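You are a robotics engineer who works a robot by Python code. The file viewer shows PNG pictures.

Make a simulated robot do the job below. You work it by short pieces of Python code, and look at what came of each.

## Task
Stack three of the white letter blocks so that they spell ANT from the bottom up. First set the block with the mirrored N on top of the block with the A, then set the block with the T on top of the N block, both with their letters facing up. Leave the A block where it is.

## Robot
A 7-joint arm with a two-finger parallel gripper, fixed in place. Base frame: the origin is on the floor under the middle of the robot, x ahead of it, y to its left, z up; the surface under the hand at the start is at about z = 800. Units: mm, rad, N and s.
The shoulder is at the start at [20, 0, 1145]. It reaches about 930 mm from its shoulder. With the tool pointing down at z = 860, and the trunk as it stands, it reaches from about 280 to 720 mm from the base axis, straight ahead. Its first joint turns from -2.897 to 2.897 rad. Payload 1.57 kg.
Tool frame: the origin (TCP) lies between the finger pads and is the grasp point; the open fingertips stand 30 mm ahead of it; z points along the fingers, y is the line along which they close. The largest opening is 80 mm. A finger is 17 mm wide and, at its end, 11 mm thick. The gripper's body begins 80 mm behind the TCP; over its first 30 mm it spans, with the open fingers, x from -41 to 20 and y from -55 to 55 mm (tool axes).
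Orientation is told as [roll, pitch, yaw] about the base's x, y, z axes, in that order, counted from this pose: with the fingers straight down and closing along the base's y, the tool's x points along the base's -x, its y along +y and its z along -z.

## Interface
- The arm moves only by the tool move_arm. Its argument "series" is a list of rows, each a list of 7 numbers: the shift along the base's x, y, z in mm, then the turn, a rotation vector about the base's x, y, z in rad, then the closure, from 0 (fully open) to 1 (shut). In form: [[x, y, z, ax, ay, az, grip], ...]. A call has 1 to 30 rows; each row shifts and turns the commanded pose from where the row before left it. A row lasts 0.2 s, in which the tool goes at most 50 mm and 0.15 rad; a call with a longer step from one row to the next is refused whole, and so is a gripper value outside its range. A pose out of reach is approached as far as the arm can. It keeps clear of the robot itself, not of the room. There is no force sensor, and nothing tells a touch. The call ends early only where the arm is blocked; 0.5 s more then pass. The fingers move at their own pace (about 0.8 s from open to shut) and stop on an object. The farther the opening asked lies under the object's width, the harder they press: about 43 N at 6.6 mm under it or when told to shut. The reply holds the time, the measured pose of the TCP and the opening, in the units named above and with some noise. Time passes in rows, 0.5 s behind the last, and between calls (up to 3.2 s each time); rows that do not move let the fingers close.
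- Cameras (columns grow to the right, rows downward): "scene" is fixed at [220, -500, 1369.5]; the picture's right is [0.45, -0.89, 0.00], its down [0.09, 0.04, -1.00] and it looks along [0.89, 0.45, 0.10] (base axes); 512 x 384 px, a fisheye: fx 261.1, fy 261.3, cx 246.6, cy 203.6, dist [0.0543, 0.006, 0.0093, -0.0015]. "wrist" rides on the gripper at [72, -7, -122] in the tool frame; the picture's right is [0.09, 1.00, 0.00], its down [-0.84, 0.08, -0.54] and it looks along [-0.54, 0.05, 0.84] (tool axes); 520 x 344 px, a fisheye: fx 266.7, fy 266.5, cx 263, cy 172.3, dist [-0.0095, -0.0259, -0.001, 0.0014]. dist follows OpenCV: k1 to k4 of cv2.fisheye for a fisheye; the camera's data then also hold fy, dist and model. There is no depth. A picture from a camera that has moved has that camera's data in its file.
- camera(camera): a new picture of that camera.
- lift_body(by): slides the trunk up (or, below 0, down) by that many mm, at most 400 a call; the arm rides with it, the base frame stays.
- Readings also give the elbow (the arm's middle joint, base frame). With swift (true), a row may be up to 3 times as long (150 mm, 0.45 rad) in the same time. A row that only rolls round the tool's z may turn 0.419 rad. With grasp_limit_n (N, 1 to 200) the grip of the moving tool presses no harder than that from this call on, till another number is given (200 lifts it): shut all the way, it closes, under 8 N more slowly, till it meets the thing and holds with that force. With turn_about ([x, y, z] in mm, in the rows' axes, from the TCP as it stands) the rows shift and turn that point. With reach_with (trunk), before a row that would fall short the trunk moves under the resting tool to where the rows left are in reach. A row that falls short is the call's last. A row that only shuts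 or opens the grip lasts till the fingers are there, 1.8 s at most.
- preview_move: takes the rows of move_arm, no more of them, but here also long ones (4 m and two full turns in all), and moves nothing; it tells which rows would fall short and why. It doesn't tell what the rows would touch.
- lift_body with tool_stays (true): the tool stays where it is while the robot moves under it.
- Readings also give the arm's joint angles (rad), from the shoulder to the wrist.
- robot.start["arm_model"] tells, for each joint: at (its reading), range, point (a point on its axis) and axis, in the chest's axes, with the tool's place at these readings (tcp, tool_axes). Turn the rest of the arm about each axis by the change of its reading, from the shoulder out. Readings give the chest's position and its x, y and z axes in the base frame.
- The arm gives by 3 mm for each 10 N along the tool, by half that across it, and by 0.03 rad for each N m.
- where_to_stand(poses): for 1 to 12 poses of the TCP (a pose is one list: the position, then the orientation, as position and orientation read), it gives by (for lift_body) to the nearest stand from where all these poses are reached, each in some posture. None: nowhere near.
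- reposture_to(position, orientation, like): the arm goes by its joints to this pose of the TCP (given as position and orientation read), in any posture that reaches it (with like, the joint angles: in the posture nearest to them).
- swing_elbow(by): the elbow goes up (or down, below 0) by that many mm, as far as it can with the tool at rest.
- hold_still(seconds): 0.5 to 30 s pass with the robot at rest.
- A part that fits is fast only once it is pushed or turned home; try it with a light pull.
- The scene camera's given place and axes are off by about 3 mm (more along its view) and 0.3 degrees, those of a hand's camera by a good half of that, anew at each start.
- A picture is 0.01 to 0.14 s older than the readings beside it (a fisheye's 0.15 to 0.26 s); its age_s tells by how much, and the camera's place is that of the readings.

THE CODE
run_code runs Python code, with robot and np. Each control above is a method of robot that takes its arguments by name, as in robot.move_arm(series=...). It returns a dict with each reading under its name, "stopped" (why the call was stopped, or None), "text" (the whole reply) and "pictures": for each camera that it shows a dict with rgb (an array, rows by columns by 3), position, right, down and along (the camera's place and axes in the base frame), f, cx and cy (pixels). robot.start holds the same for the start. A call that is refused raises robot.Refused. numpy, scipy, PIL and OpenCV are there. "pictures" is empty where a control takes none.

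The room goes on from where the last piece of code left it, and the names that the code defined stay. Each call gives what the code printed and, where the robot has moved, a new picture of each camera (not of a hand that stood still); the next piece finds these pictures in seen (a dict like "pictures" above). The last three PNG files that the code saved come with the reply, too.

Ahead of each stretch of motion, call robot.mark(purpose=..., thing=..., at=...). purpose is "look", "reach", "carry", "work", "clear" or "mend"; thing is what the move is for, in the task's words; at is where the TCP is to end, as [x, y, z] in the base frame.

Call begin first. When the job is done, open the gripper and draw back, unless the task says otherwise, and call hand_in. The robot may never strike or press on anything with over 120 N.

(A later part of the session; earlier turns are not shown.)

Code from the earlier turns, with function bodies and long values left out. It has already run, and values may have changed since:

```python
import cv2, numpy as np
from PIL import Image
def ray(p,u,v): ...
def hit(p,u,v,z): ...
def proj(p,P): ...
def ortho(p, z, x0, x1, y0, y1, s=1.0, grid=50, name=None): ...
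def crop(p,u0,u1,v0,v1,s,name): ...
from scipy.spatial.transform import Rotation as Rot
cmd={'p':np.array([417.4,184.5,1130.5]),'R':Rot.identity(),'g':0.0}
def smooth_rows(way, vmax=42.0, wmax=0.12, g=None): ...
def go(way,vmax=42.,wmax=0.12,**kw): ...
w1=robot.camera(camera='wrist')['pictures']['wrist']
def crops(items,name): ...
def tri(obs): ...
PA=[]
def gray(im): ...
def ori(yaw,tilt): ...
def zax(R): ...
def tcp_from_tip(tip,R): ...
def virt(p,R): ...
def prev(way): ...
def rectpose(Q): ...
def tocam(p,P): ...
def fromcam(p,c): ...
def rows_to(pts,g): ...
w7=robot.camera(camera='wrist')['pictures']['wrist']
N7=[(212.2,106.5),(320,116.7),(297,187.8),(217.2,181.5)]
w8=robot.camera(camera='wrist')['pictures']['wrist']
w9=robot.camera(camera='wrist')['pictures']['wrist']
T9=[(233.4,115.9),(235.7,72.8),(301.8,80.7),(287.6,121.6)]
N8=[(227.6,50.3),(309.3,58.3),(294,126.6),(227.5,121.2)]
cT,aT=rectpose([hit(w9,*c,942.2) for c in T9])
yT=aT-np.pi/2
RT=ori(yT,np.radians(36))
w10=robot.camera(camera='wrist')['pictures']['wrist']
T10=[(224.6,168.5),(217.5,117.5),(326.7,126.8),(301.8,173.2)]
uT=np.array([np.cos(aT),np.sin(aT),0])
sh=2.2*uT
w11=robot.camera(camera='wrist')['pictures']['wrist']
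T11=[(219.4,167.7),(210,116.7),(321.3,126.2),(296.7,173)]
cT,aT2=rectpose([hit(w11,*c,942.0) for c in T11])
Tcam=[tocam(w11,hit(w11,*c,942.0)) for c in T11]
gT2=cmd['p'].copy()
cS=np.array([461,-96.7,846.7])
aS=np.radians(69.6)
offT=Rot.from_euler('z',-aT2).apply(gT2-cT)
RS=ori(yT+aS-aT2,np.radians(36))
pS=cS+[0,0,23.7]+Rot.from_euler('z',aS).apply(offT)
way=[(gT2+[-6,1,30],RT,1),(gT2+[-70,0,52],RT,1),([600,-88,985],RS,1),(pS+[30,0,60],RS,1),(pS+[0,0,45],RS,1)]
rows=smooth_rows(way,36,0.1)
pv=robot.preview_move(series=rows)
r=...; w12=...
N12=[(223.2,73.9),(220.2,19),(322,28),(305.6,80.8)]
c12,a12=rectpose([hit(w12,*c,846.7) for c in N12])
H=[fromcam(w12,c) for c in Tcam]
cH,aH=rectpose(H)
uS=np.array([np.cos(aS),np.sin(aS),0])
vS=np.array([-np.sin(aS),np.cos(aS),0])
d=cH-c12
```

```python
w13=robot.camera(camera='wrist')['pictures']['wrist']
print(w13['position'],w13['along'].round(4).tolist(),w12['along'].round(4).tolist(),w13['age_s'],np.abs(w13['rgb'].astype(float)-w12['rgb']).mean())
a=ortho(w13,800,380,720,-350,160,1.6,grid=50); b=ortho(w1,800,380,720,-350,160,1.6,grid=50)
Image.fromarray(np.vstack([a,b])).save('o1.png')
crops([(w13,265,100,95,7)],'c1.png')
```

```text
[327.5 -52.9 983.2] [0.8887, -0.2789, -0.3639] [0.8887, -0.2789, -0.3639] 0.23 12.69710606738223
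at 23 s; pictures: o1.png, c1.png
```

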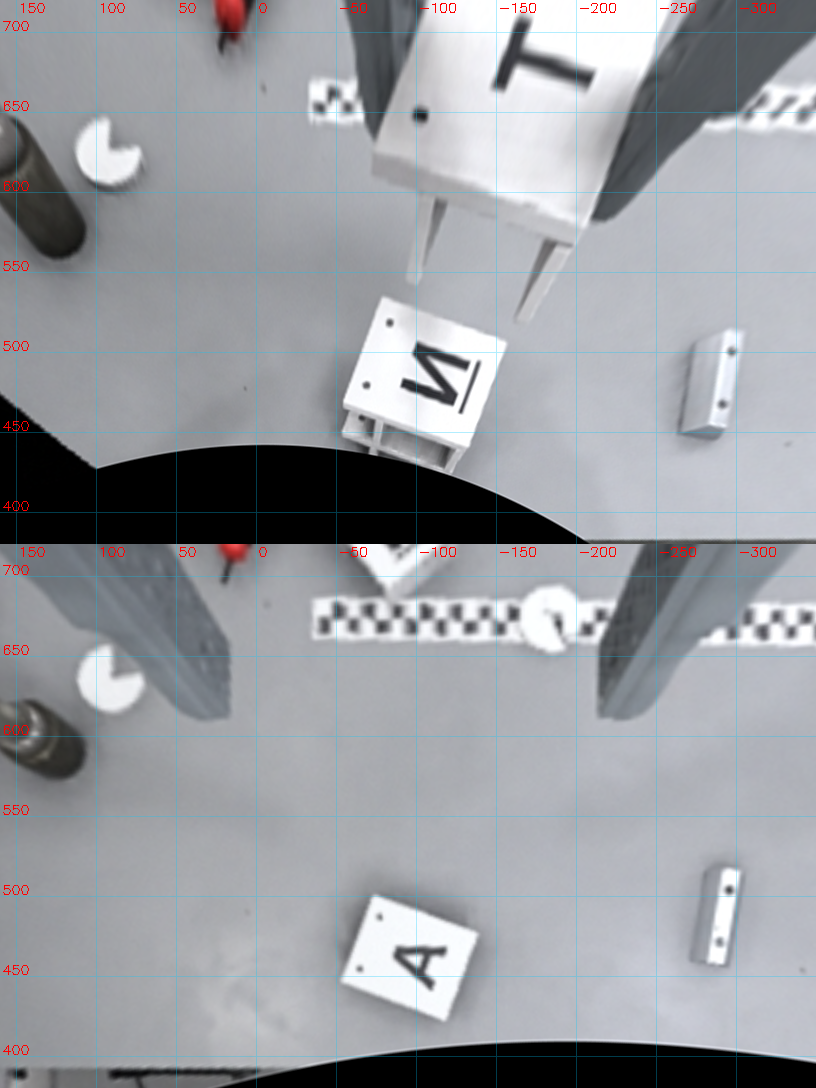

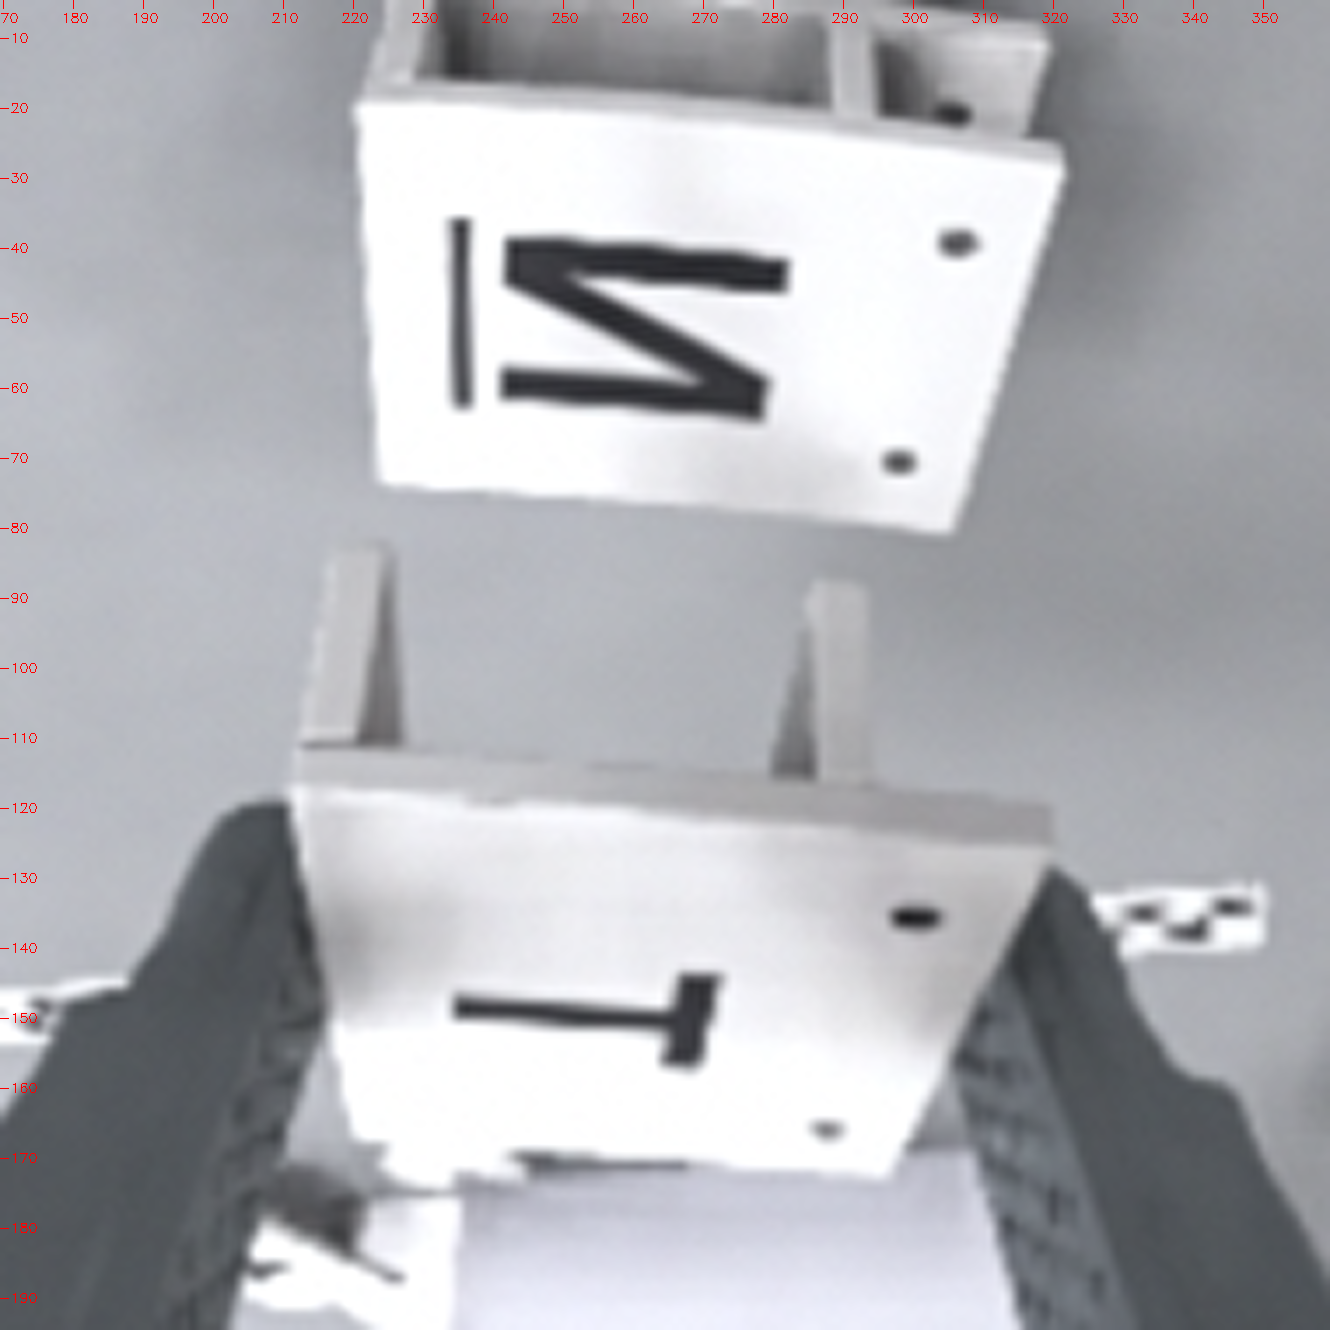

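```python
M=robot.start['arm_model']
def fk(q,chest):
    R=np.eye(3);t=np.zeros(3)
    for i in range(7):
        Ri=Rot.from_rotvec(np.array(M['axis'][i])/np.linalg.norm(M['axis'][i])*(q[i]-M['at'][i])).as_matrix(); p=np.array(M['point'][i])
        ti=p-Ri@p; t=R@ti+t; R=R@Ri
    return R@np.array(M['tcp'])+t+np.array(chest), Rot.from_matrix(R).as_euler('xyz').round(3).tolist()
print(fk([0.073,0.541,-0.082,2.417,0.218,-0.436,0.0],[1.3,0.5,1145.1]),r['position'])
print(fk([-0.075,1.243,-0.408,0.759,0.349,0.578,0.105],[0,0.4,1145]))
print(fk([0.749,0.859,0.428,1.941,0.077,0.428,-1.742],[-0.3,0,1144.4]))
Image.fromarray(w13['rgb']).resize((1560,1032),Image.LANCZOS).save('wb.png')
a=ortho(w13,800,400,900,-600,250,1.5,grid=50,name='o1.png'); b=ortho(w1,800,400,900,-600,250,1.5,grid=50,name='o2.png')
```

```text
(array([451.8, -91.8, 926.2]), [-0.002, -0.626, -0.357]) [449.9, -92.0, 927.7]
(array([819.7, -82.7, 953.6]), [-0.001, -0.622, -0.283])
(array([ 456.4, -102.1,  858.5]), [0.001, -0.354, 1.218])
at 23 s; pictures: wb.png, o1.png, o2.png
```

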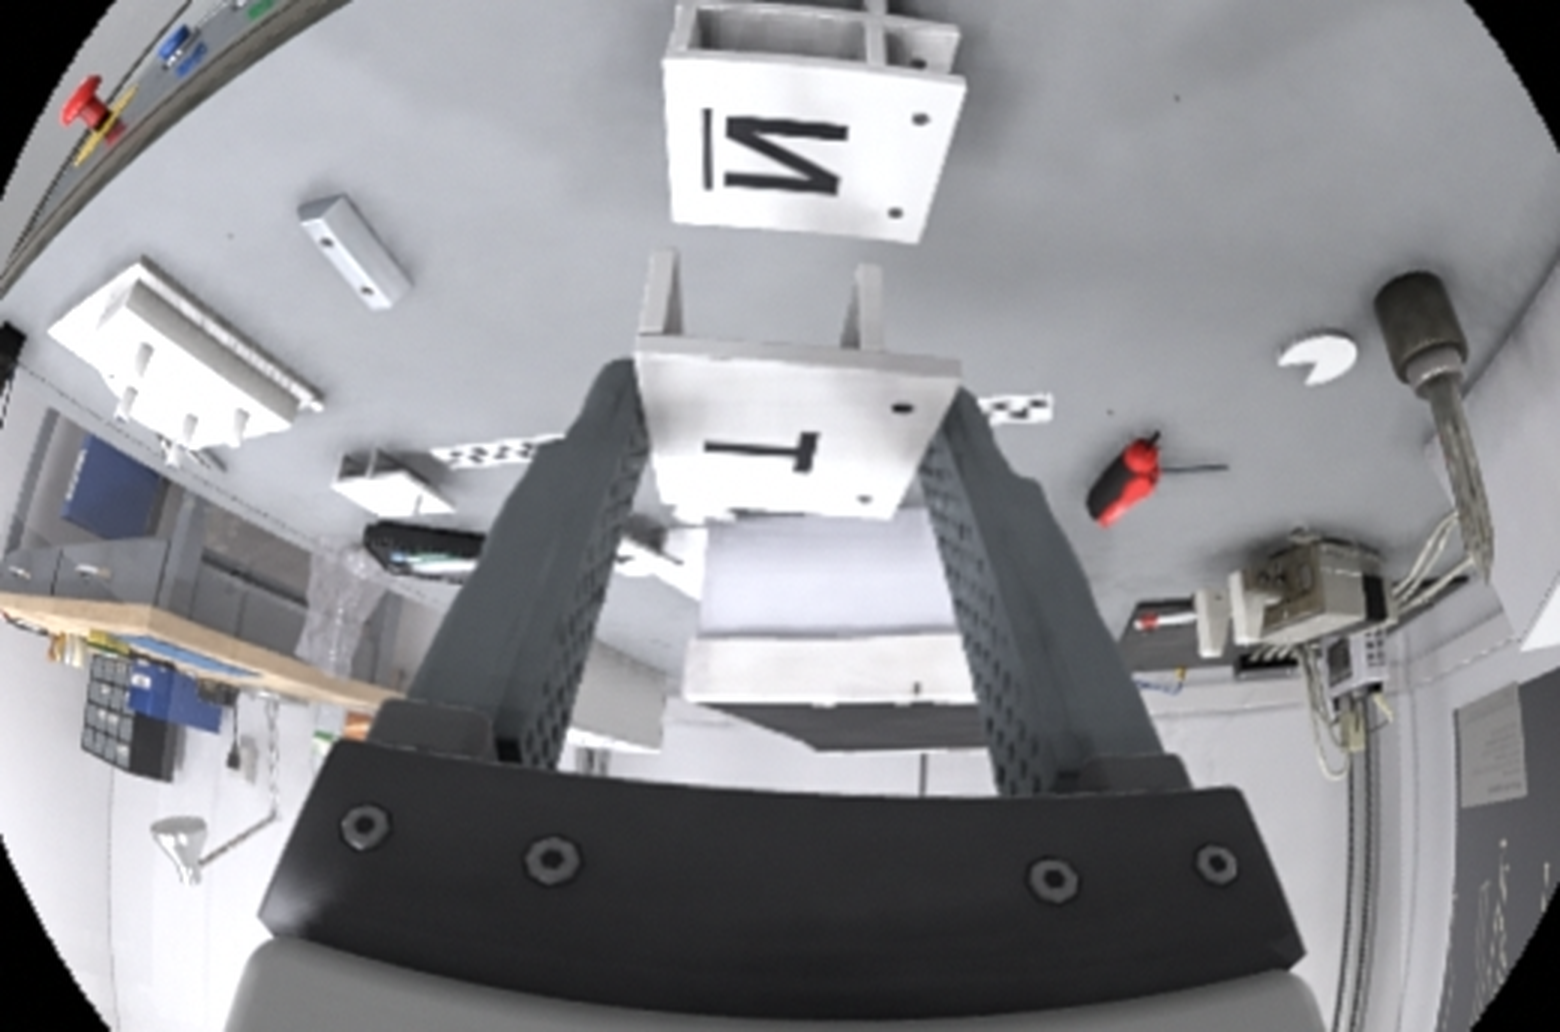

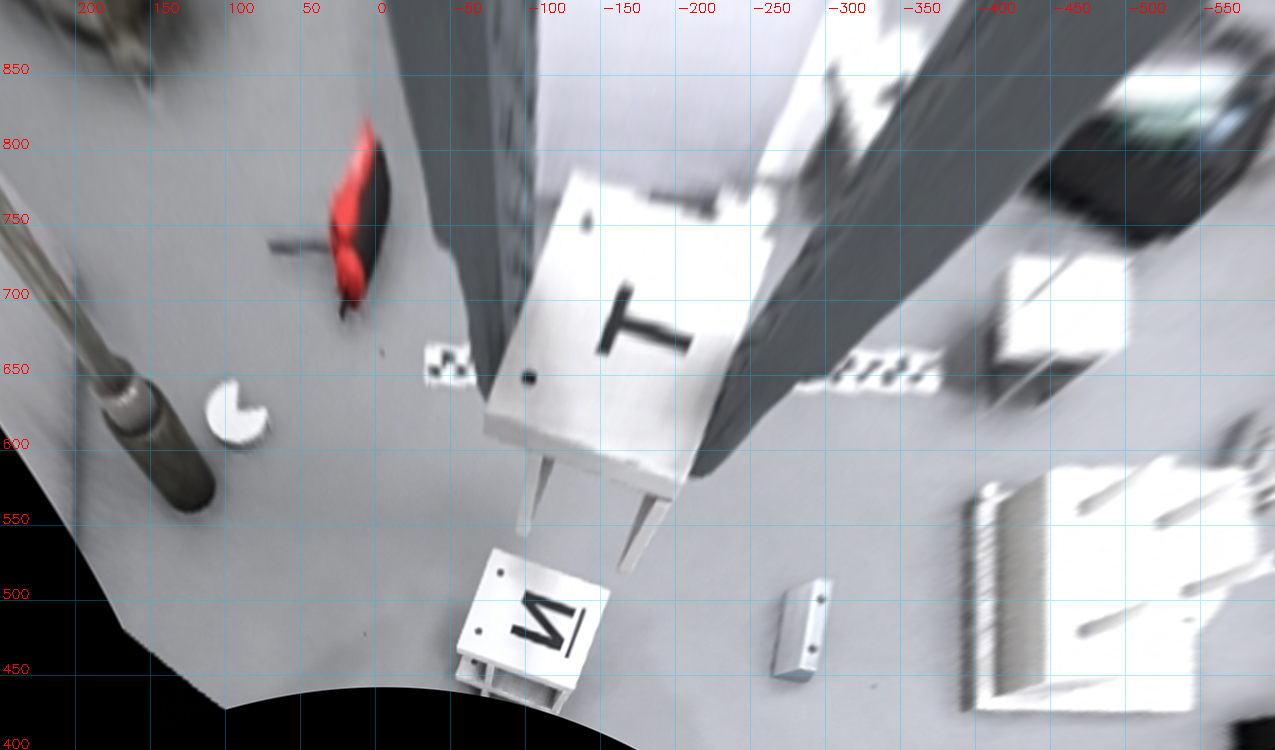

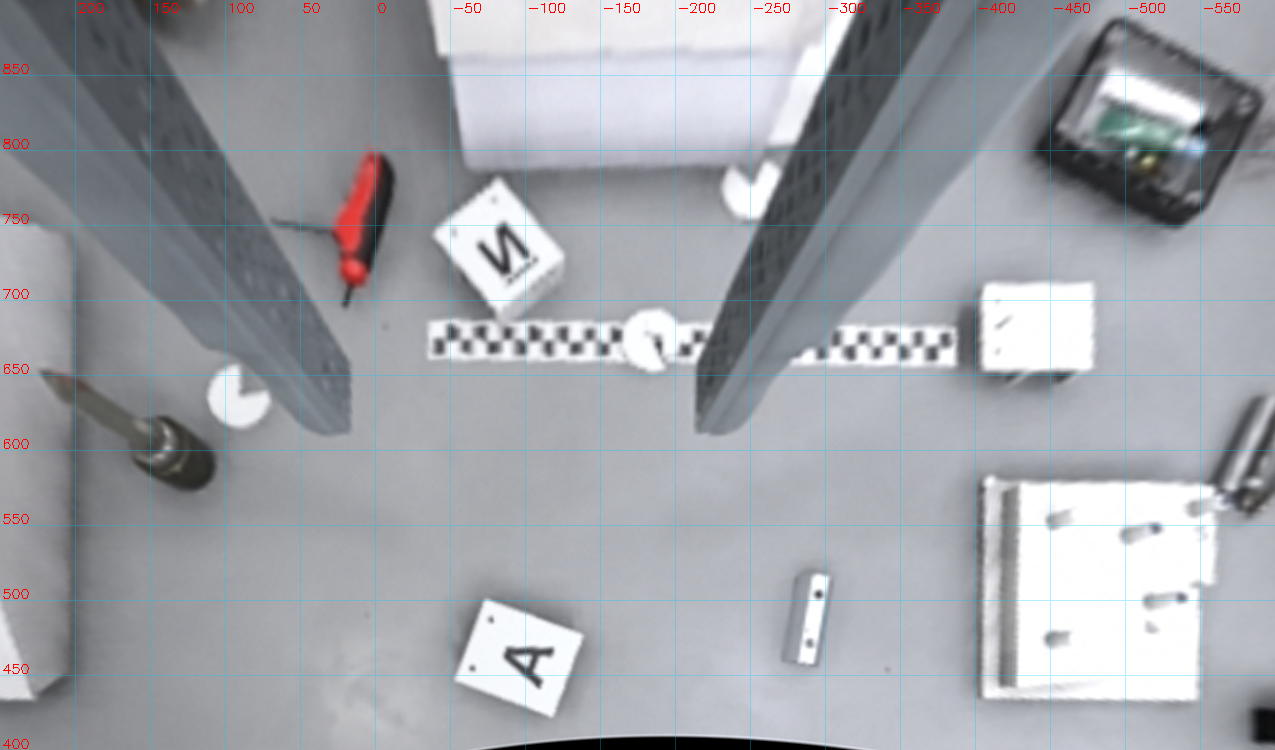

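```python
r=robot.hold_still(seconds=0.5); print(r['text'])
w14=robot.camera(camera='wrist')['pictures']['wrist']
crops([(w14,265,100,95,7)],'c1.png')
print(proj(w14,[hit(w7,*c,846.7) for c in N7]))
```

```text
clock: 23.1
position: [450.1, -92.0, 927.6]
orientation: [-0.002, -0.625, -0.355]
width: 53.0
joint angles: [0.072, 0.541, -0.082, 2.416, 0.22, -0.433, -0.002]
elbow: [233.5, -18.9, 1436.3]
trunk travel left (down, up): [-325.0, 155.0]
chest position: [1.3, 0.5, 1145.1]
chest axes: [[1.0, 0.0, 0.0], [0.0, 1.0, 0.0], [0.0, 0.0, 1.0]]
[[224.1  85.7]
 [221.3  34.4]
 [320.4  43.6]
 [304.1  92.9]]
at 23 s; pictures: scene, wrist, c1.png
```

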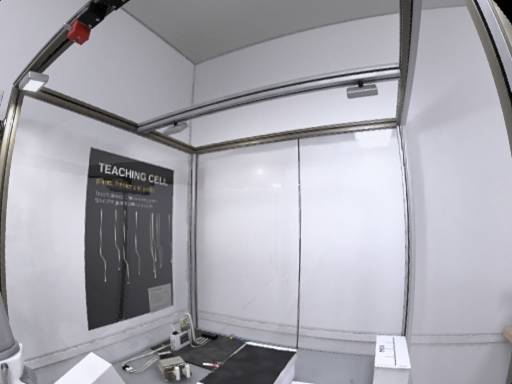

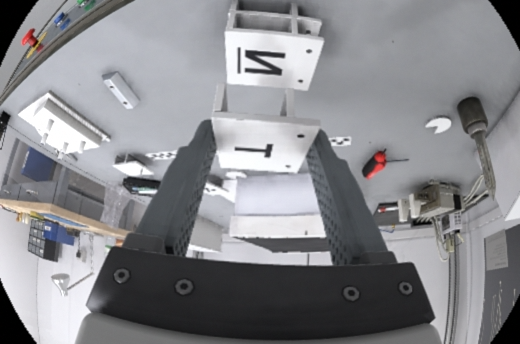

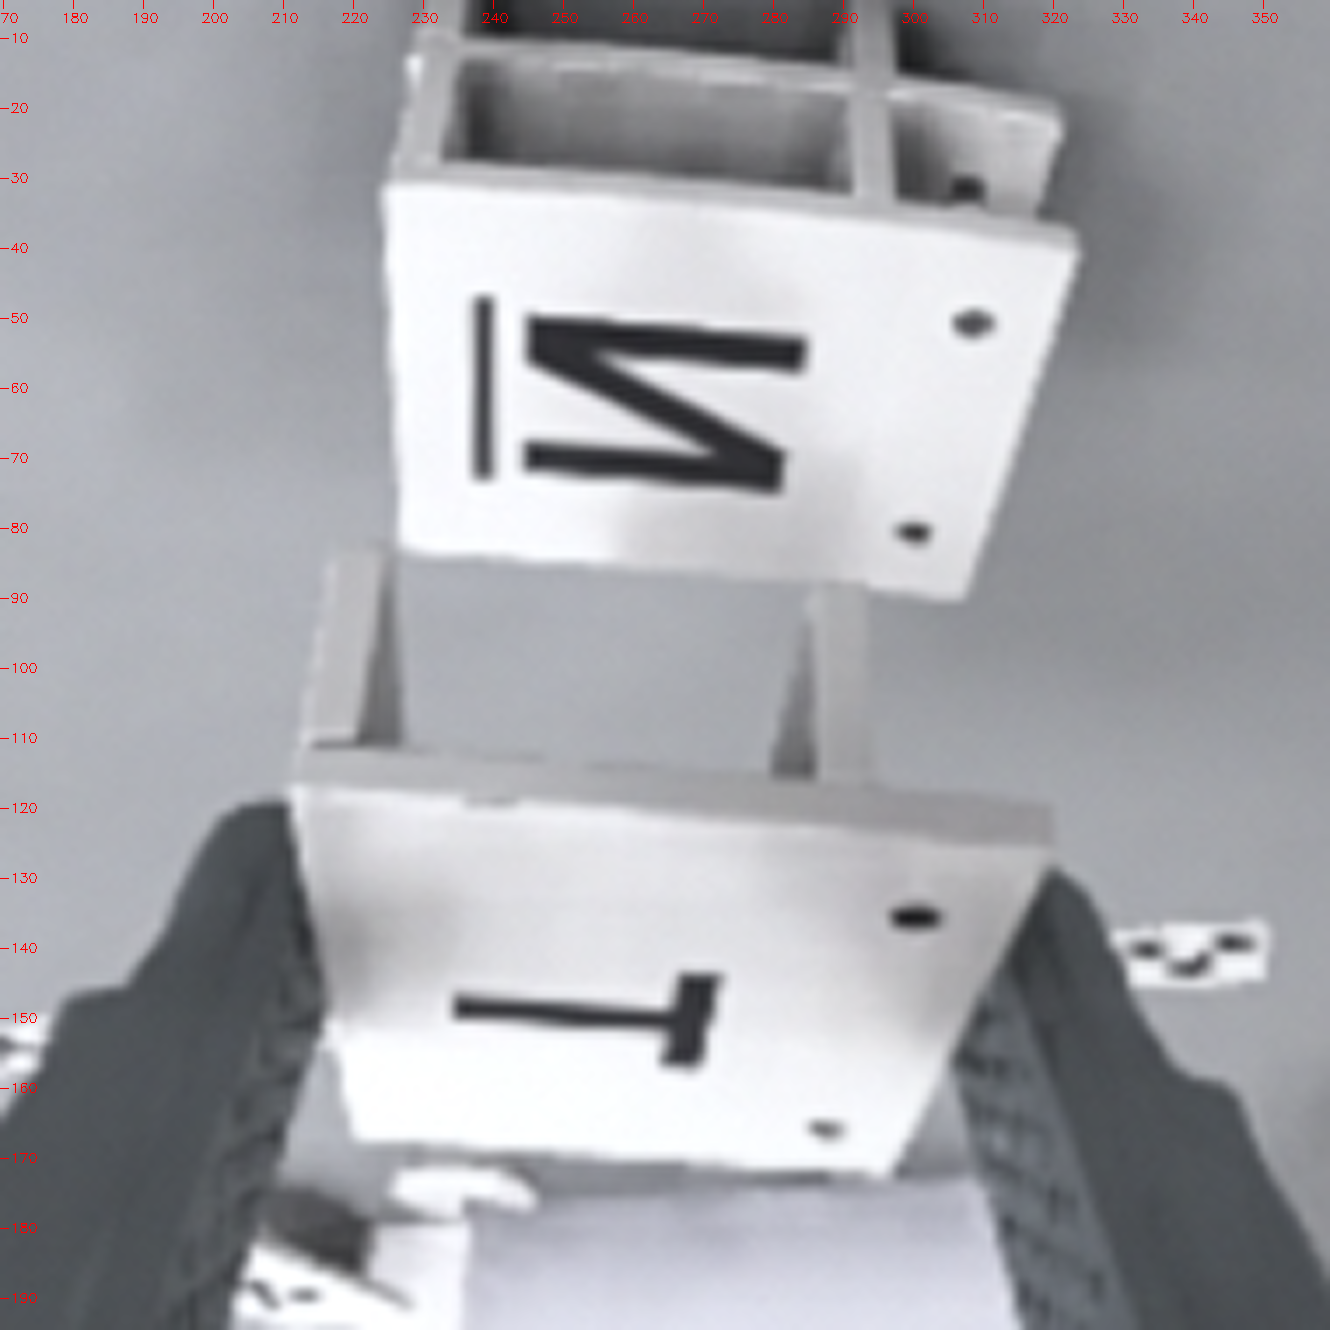

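```python
N14=[(226.7,83.3),(224.2,30.9),(323.7,40.2),(307.3,90.5)]
for a,b in zip(N7,N14): print(*tri([(w7,*a),(w14,*b)]))
for z in (844,845.5,846.7): c14,a14=rectpose([hit(w14,*c,z) for c in N14])
T14=[(220.2,167.2),(210.8,116.3),(320.2,125.8),(296.3,172.6)]
for z in (912,913,914,915): cH,aH=rectpose([hit(w14,*c,z) for c in T14])
# height of the walls: feet on the vertical plane of the near edge
def on_plane(p,u,v,P,n):
    d=ray(p,u,v);o=p['position'];return o+d*((P-o)@n)/(d@n)
P=hit(w14,*T14[1],914)
print('T feet',on_plane(w14,221,82.3,P,vS),on_plane(w14,289.5,87.6,P,vS))
P=hit(w14,*N14[1],846)
print('N feet / A top',on_plane(w14,294,17.5,P,vS),on_plane(w14,321,22.5,P,vS))
```

```text
[ 475.2 -134.1  844. ] [0.3, 0.3]
[ 423.6 -114.7  844.3] [0.3, 0.3]
[445.9 -53.6 844.4] [0.6, 0.6]
[498.  -72.7 844.2] [0.5, 0.5]
centre [460.3 -93.9 844. ] up 70.0 69.7 sides [54.8, 64.9, 55.3, 65.3]
centre [458.9 -93.5 845.5] up 70.0 69.7 sides [54.2, 64.2, 54.7, 64.6]
centre [457.7 -93.1 846.7] up 70.0 69.7 sides [53.8, 63.7, 54.3, 64.0]
centre [465.2 -97.9 912. ] up 70.2 69.6 sides [66.8, 55.0, 65.7, 55.2]
centre [463.3 -97.3 913. ] up 70.2 69.6 sides [65.9, 54.3, 64.8, 54.4]
centre [461.3 -96.7 914. ] up 70.2 69.6 sides [64.9, 53.5, 63.8, 53.6]
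centre [459.4 -96.  915. ] up 70.2 69.6 sides [64.0, 52.7, 62.9, 52.9]
T feet [ 422.5 -108.7  892.1] [435.1 -74.9 891.9]
N feet / A top [437.8 -71.7 823.3] [444.5 -53.7 824.4]
at 23 s; pictures: none, as the robot has not moved
```

```python
pS2=cmd['p']+1.8*uS+3.5*vS+[0,0,-46.2]; print(pS2)
robot.mark(purpose='carry',thing='block with the T',at=[float(x) for x in pS2])
r=rows_to([pS2+[0,0,h] for h in (36,22,11,5,2,0,0)],1.0)
w15=robot.camera(camera='wrist')['pictures']['wrist']
crops([(w15,265,105,80,8)],'c1.png')
```

```text
[448.4 -88.  881. ]
clock: 24.8
position: [448.3, -88.2, 881.4]
orientation: [0.0, -0.627, -0.358]
width: 53.0
joint angles: [0.087, 0.688, -0.051, 2.402, 0.201, -0.569, 0.037]
elbow: [274.6, -23.0, 1401.3]
joints allow a turn about the tool's z of: [4.887, -5.236]
trunk travel left (down, up): [-325.0, 155.0]
chest position: [1.2, 0.5, 1145.1]
chest axes: [[1.0, 0.0, 0.0001], [0.0, 1.0, 0.0], [-0.0001, 0.0, 1.0]] None
at 25 s; pictures: scene, wrist, c1.png
```

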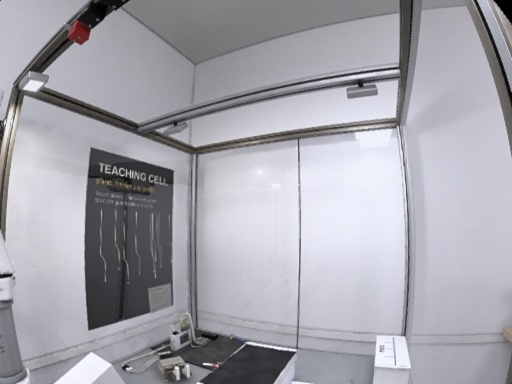

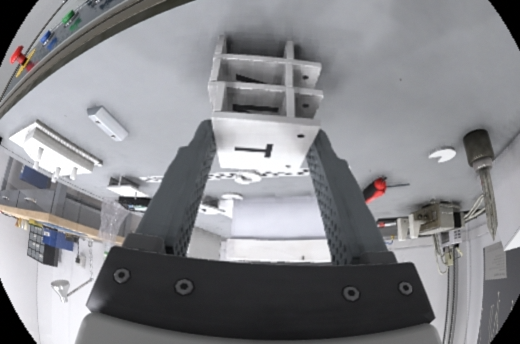

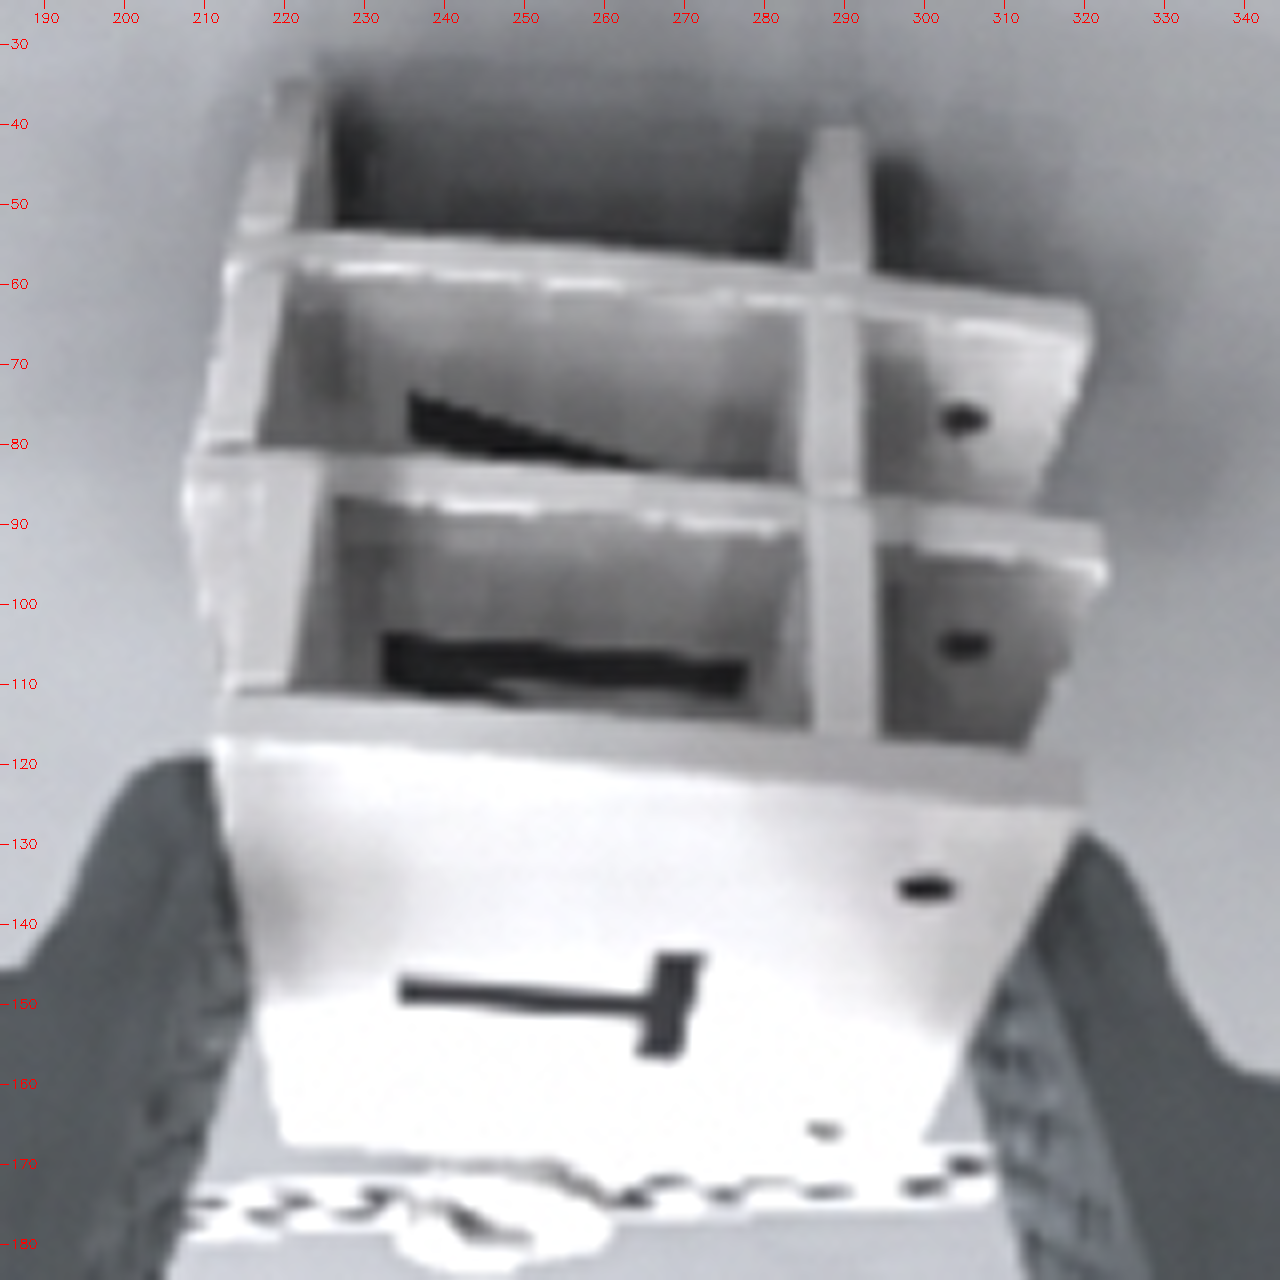

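```python
print(*tri([(w14,*N14[1]),(w15,207.3,85.7)]),*tri([(w14,*N14[2]),(w15,323,95.5)]))
print(*tri([(w7,*N7[1]),(w15,207.3,85.7)]),*tri([(w7,*N7[2]),(w15,323,95.5)]))
for z in (844,845.5,847):
    a,b=hit(w15,207.3,85.7,z),hit(w15,323,95.5,z); print('N',z,a,b,np.linalg.norm(a-b).round(1))
for z in (867,868,869):
    a,b=hit(w15,210.8,116.1,z),hit(w15,320.2,125.6,z); print('T',z,a,b,np.linalg.norm(a-b).round(1),on_plane(w15,221,82,a,vS))
# in-hand shift of T between hanging and now
def g32(p,u0,u1,v0,v1): return cv2.cvtColor(p['rgb'],cv2.COLOR_RGB2GRAY)[v0:v1,u0:u1].astype(np.float32)
def shift(pa,pb,box):
    W=np.eye(2,3,dtype=np.float32); cv2.findTransformECC(g32(pa,*box),g32(pb,*box),W,cv2.MOTION_TRANSLATION); return W[:,2].round(2).tolist()
print(shift(w14,w15,(228,308,126,162)),shift(w11,w14,(228,308,126,162)))
```

```text
[ 425.5 -116.4  841. ] [0.2, 0.2] [447.4 -53.9 841.7] [0.1, 0.1]
[ 423.3 -114.5  843.6] [0.6, 0.6] [445.8 -53.6 844. ] [0.9, 0.9]
N 844 [ 422.2 -114.4  844. ] [444.4 -53.9 844. ] 64.4
N 845.5 [ 420.6 -113.3  845.5] [442.5 -53.8 845.5] 63.4
N 847 [ 419.1 -112.3  847. ] [440.6 -53.7 847. ] 62.4
T 867 [ 420.  -107.1  867. ] [439.1 -56.2 867. ] 54.3 [ 420.7 -105.2  844.7]
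T 868 [ 418.6 -106.3  868. ] [437.5 -56.1 868. ] 53.6 [ 419.3 -104.4  846. ]
T 869 [ 417.3 -105.4  869. ] [435.9 -56.  869. ] 52.8 [ 418.  -103.6  847.4]
[0.03999999910593033, 0.009999999776482582] [0.029999999329447746, -0.12999999523162842]
at 25 s; pictures: none, as the robot has not moved
```

```python
r=robot.move_arm(series=[[0,0,-0.7,0,0,0,1.0]]); cmd['p']=cmd['p']+[0,0,-0.7]
pE=cmd['p']+[-10,4,100]; RE=ori(yT+aS-aT2,np.radians(22))
robot.mark(purpose='clear',thing='block with the T',at=[float(x) for x in pE])
p0=cmd['p'].copy(); cmd['g']=0.0
way=[(p0+[-3,1,35],RS,0),(pE,RE,0)]
rows=[[0,0,0,0,0,0,0.0]]+smooth_rows(way,30,0.1)+[[0,0,0,0,0,0,0.0]]
print(robot.preview_move(series=rows)['text'])
r=robot.move_arm(series=rows); cmd['p']=pE; cmd['R']=RE; print(r['text'],r['stopped'])
r=robot.hold_still(seconds=1.0)
w16=robot.camera(camera='wrist')['pictures']['wrist']
crops([(w16,265,85,80,8)],'c1.png')
Image.fromarray(w16['rgb']).resize((1560,1032),Image.LANCZOS).save('wb.png')
```

```text
every row is in reach
clock: 27.2
position: [439.0, -81.6, 981.2]
orientation: [0.0, -0.387, -0.364]
width: 80.2
joint angles: [-0.154, 0.361, -0.34, 2.309, 0.311, 0.117, -0.082]
elbow: [175.2, 15.5, 1468.2]
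joints allow a turn about the tool's z of: [4.014, -4.363]
trunk travel left (down, up): [-325.0, 155.0]
chest position: [1.2, 0.6, 1145.1]
chest axes: [[1.0, 0.0, 0.0002], [0.0, 1.0, -0.0001], [-0.0002, 0.0001, 1.0]] None
at 28 s; pictures: scene, wrist, c1.png, wb.png
```

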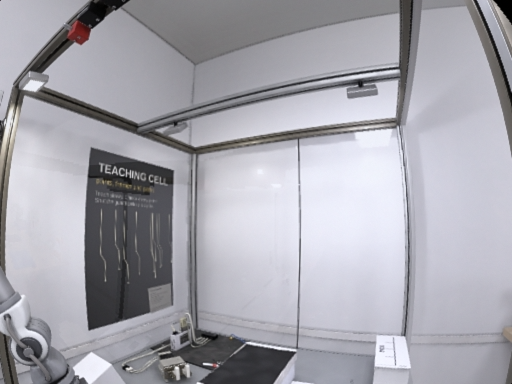

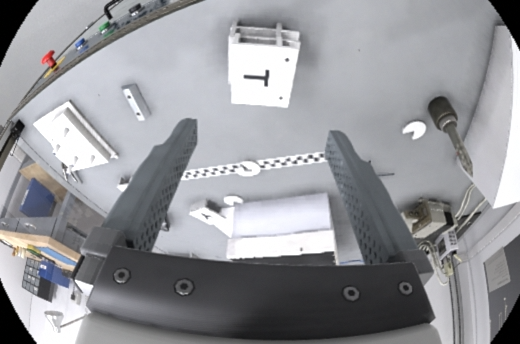

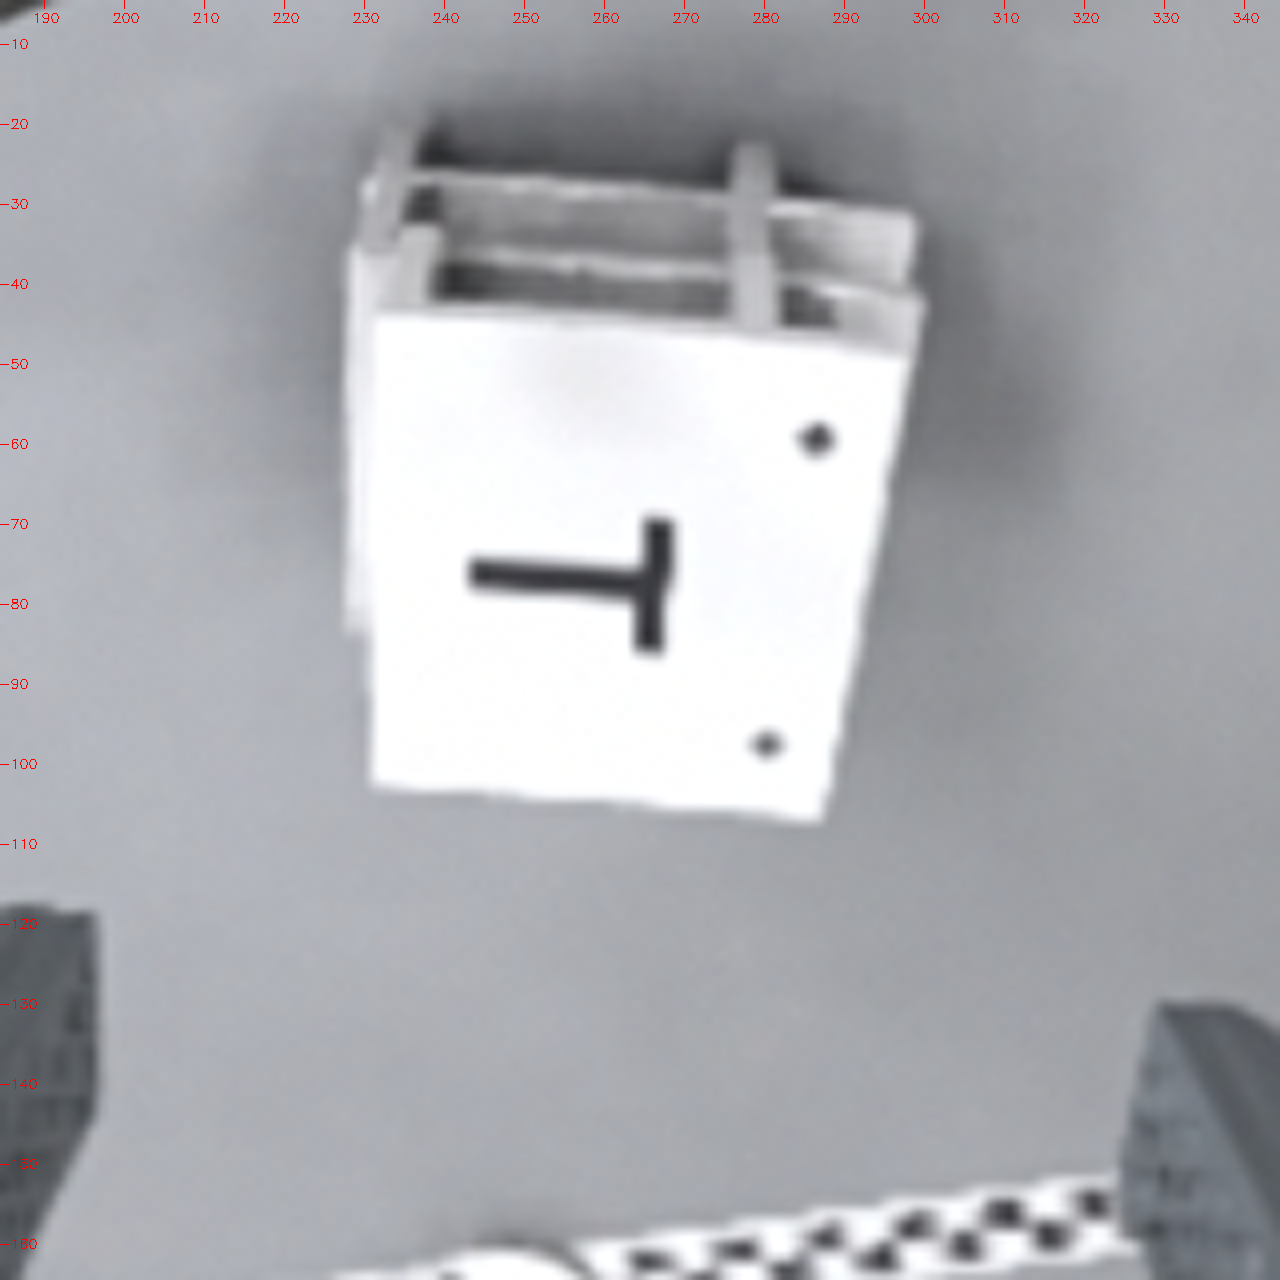

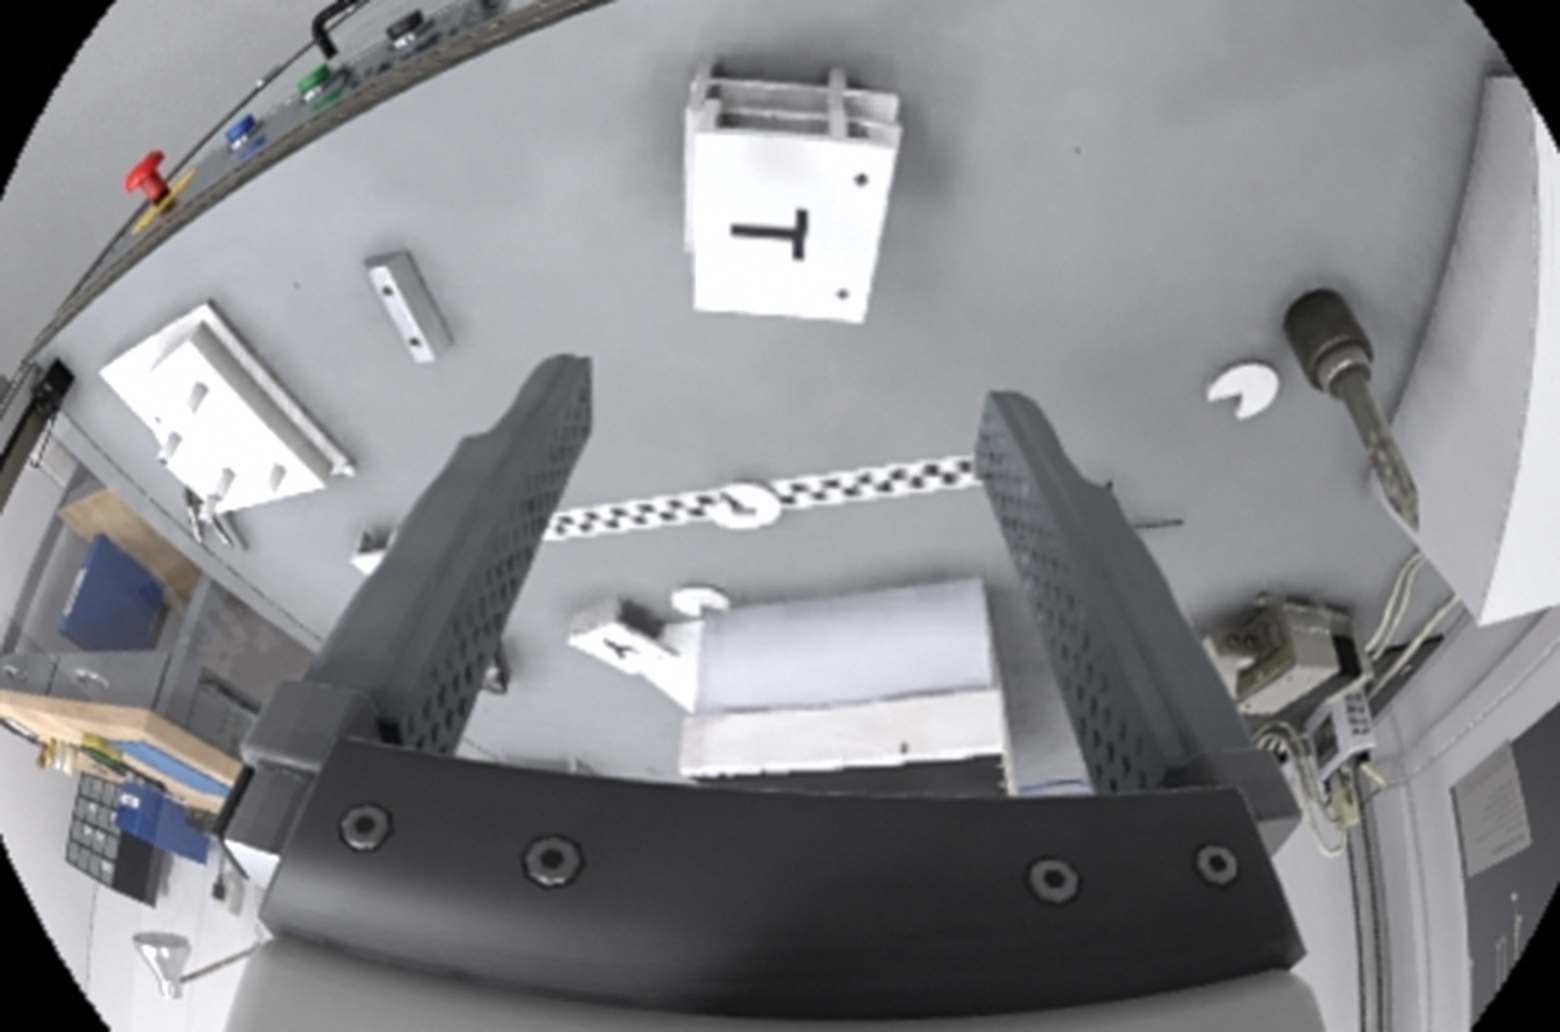

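```python
rectpose([hit(w16,*c,867.5) for c in [(231,102.7),(231,43.7),(297.8,49),(287.3,107.3)]])
print('A near corners',hit(w16,229.8,27,822),hit(w16,299,32.5,822),'start',PA[0],PA[1])
a=ortho(w16,800,380,820,-550,250,1.2,grid=50); b=ortho(w1,800,380,820,-550,250,1.2,grid=50)
Image.fromarray(np.vstack([a,b])).save('o1.png')
```

```text
centre [461.7 -93.6 867.5] up 69.7 69.8 sides [65.5, 54.9, 65.9, 55.1]
A near corners [ 423.2 -116.3  822. ] [446.4 -53.4 822. ] start [ 422.3 -118.2  823. ] [445.5 -55.5 820.3]
at 28 s; pictures: o1.png
```

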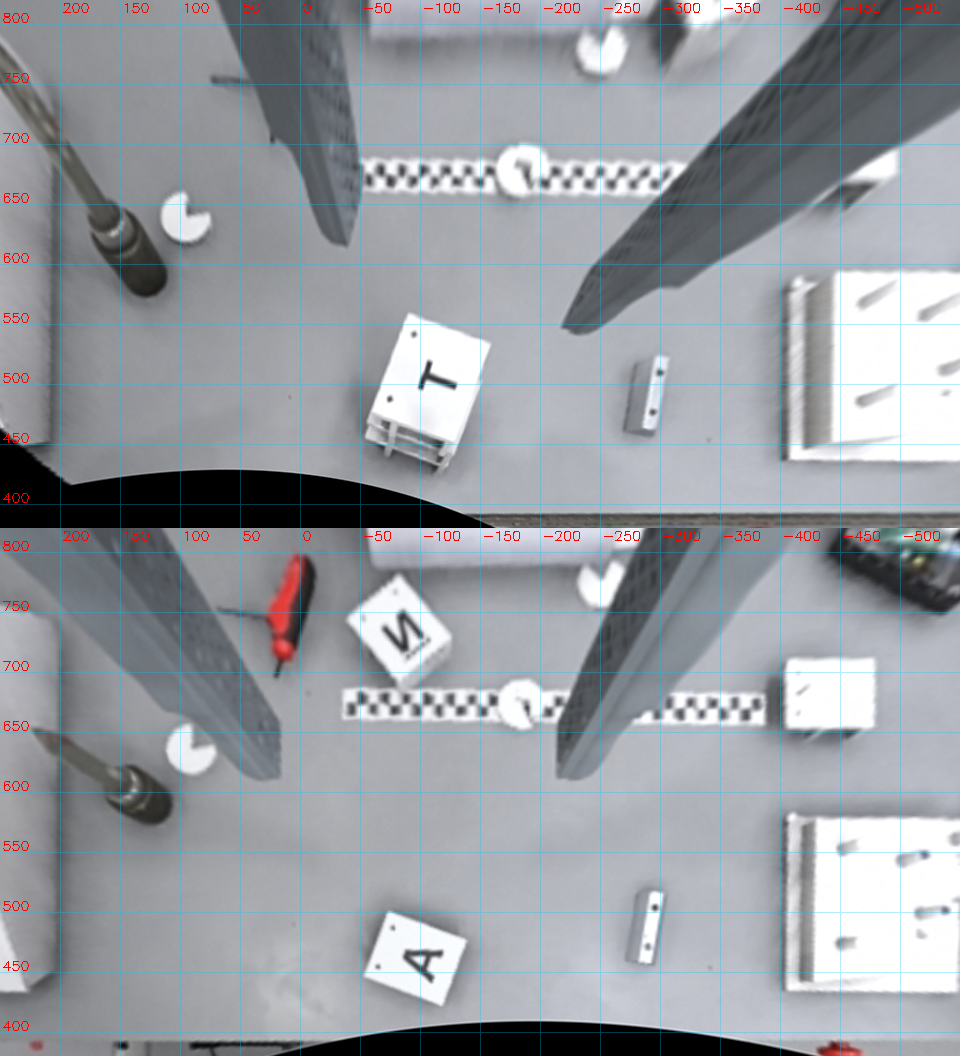

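Request:
hand_in()

```text
Handed in.
```

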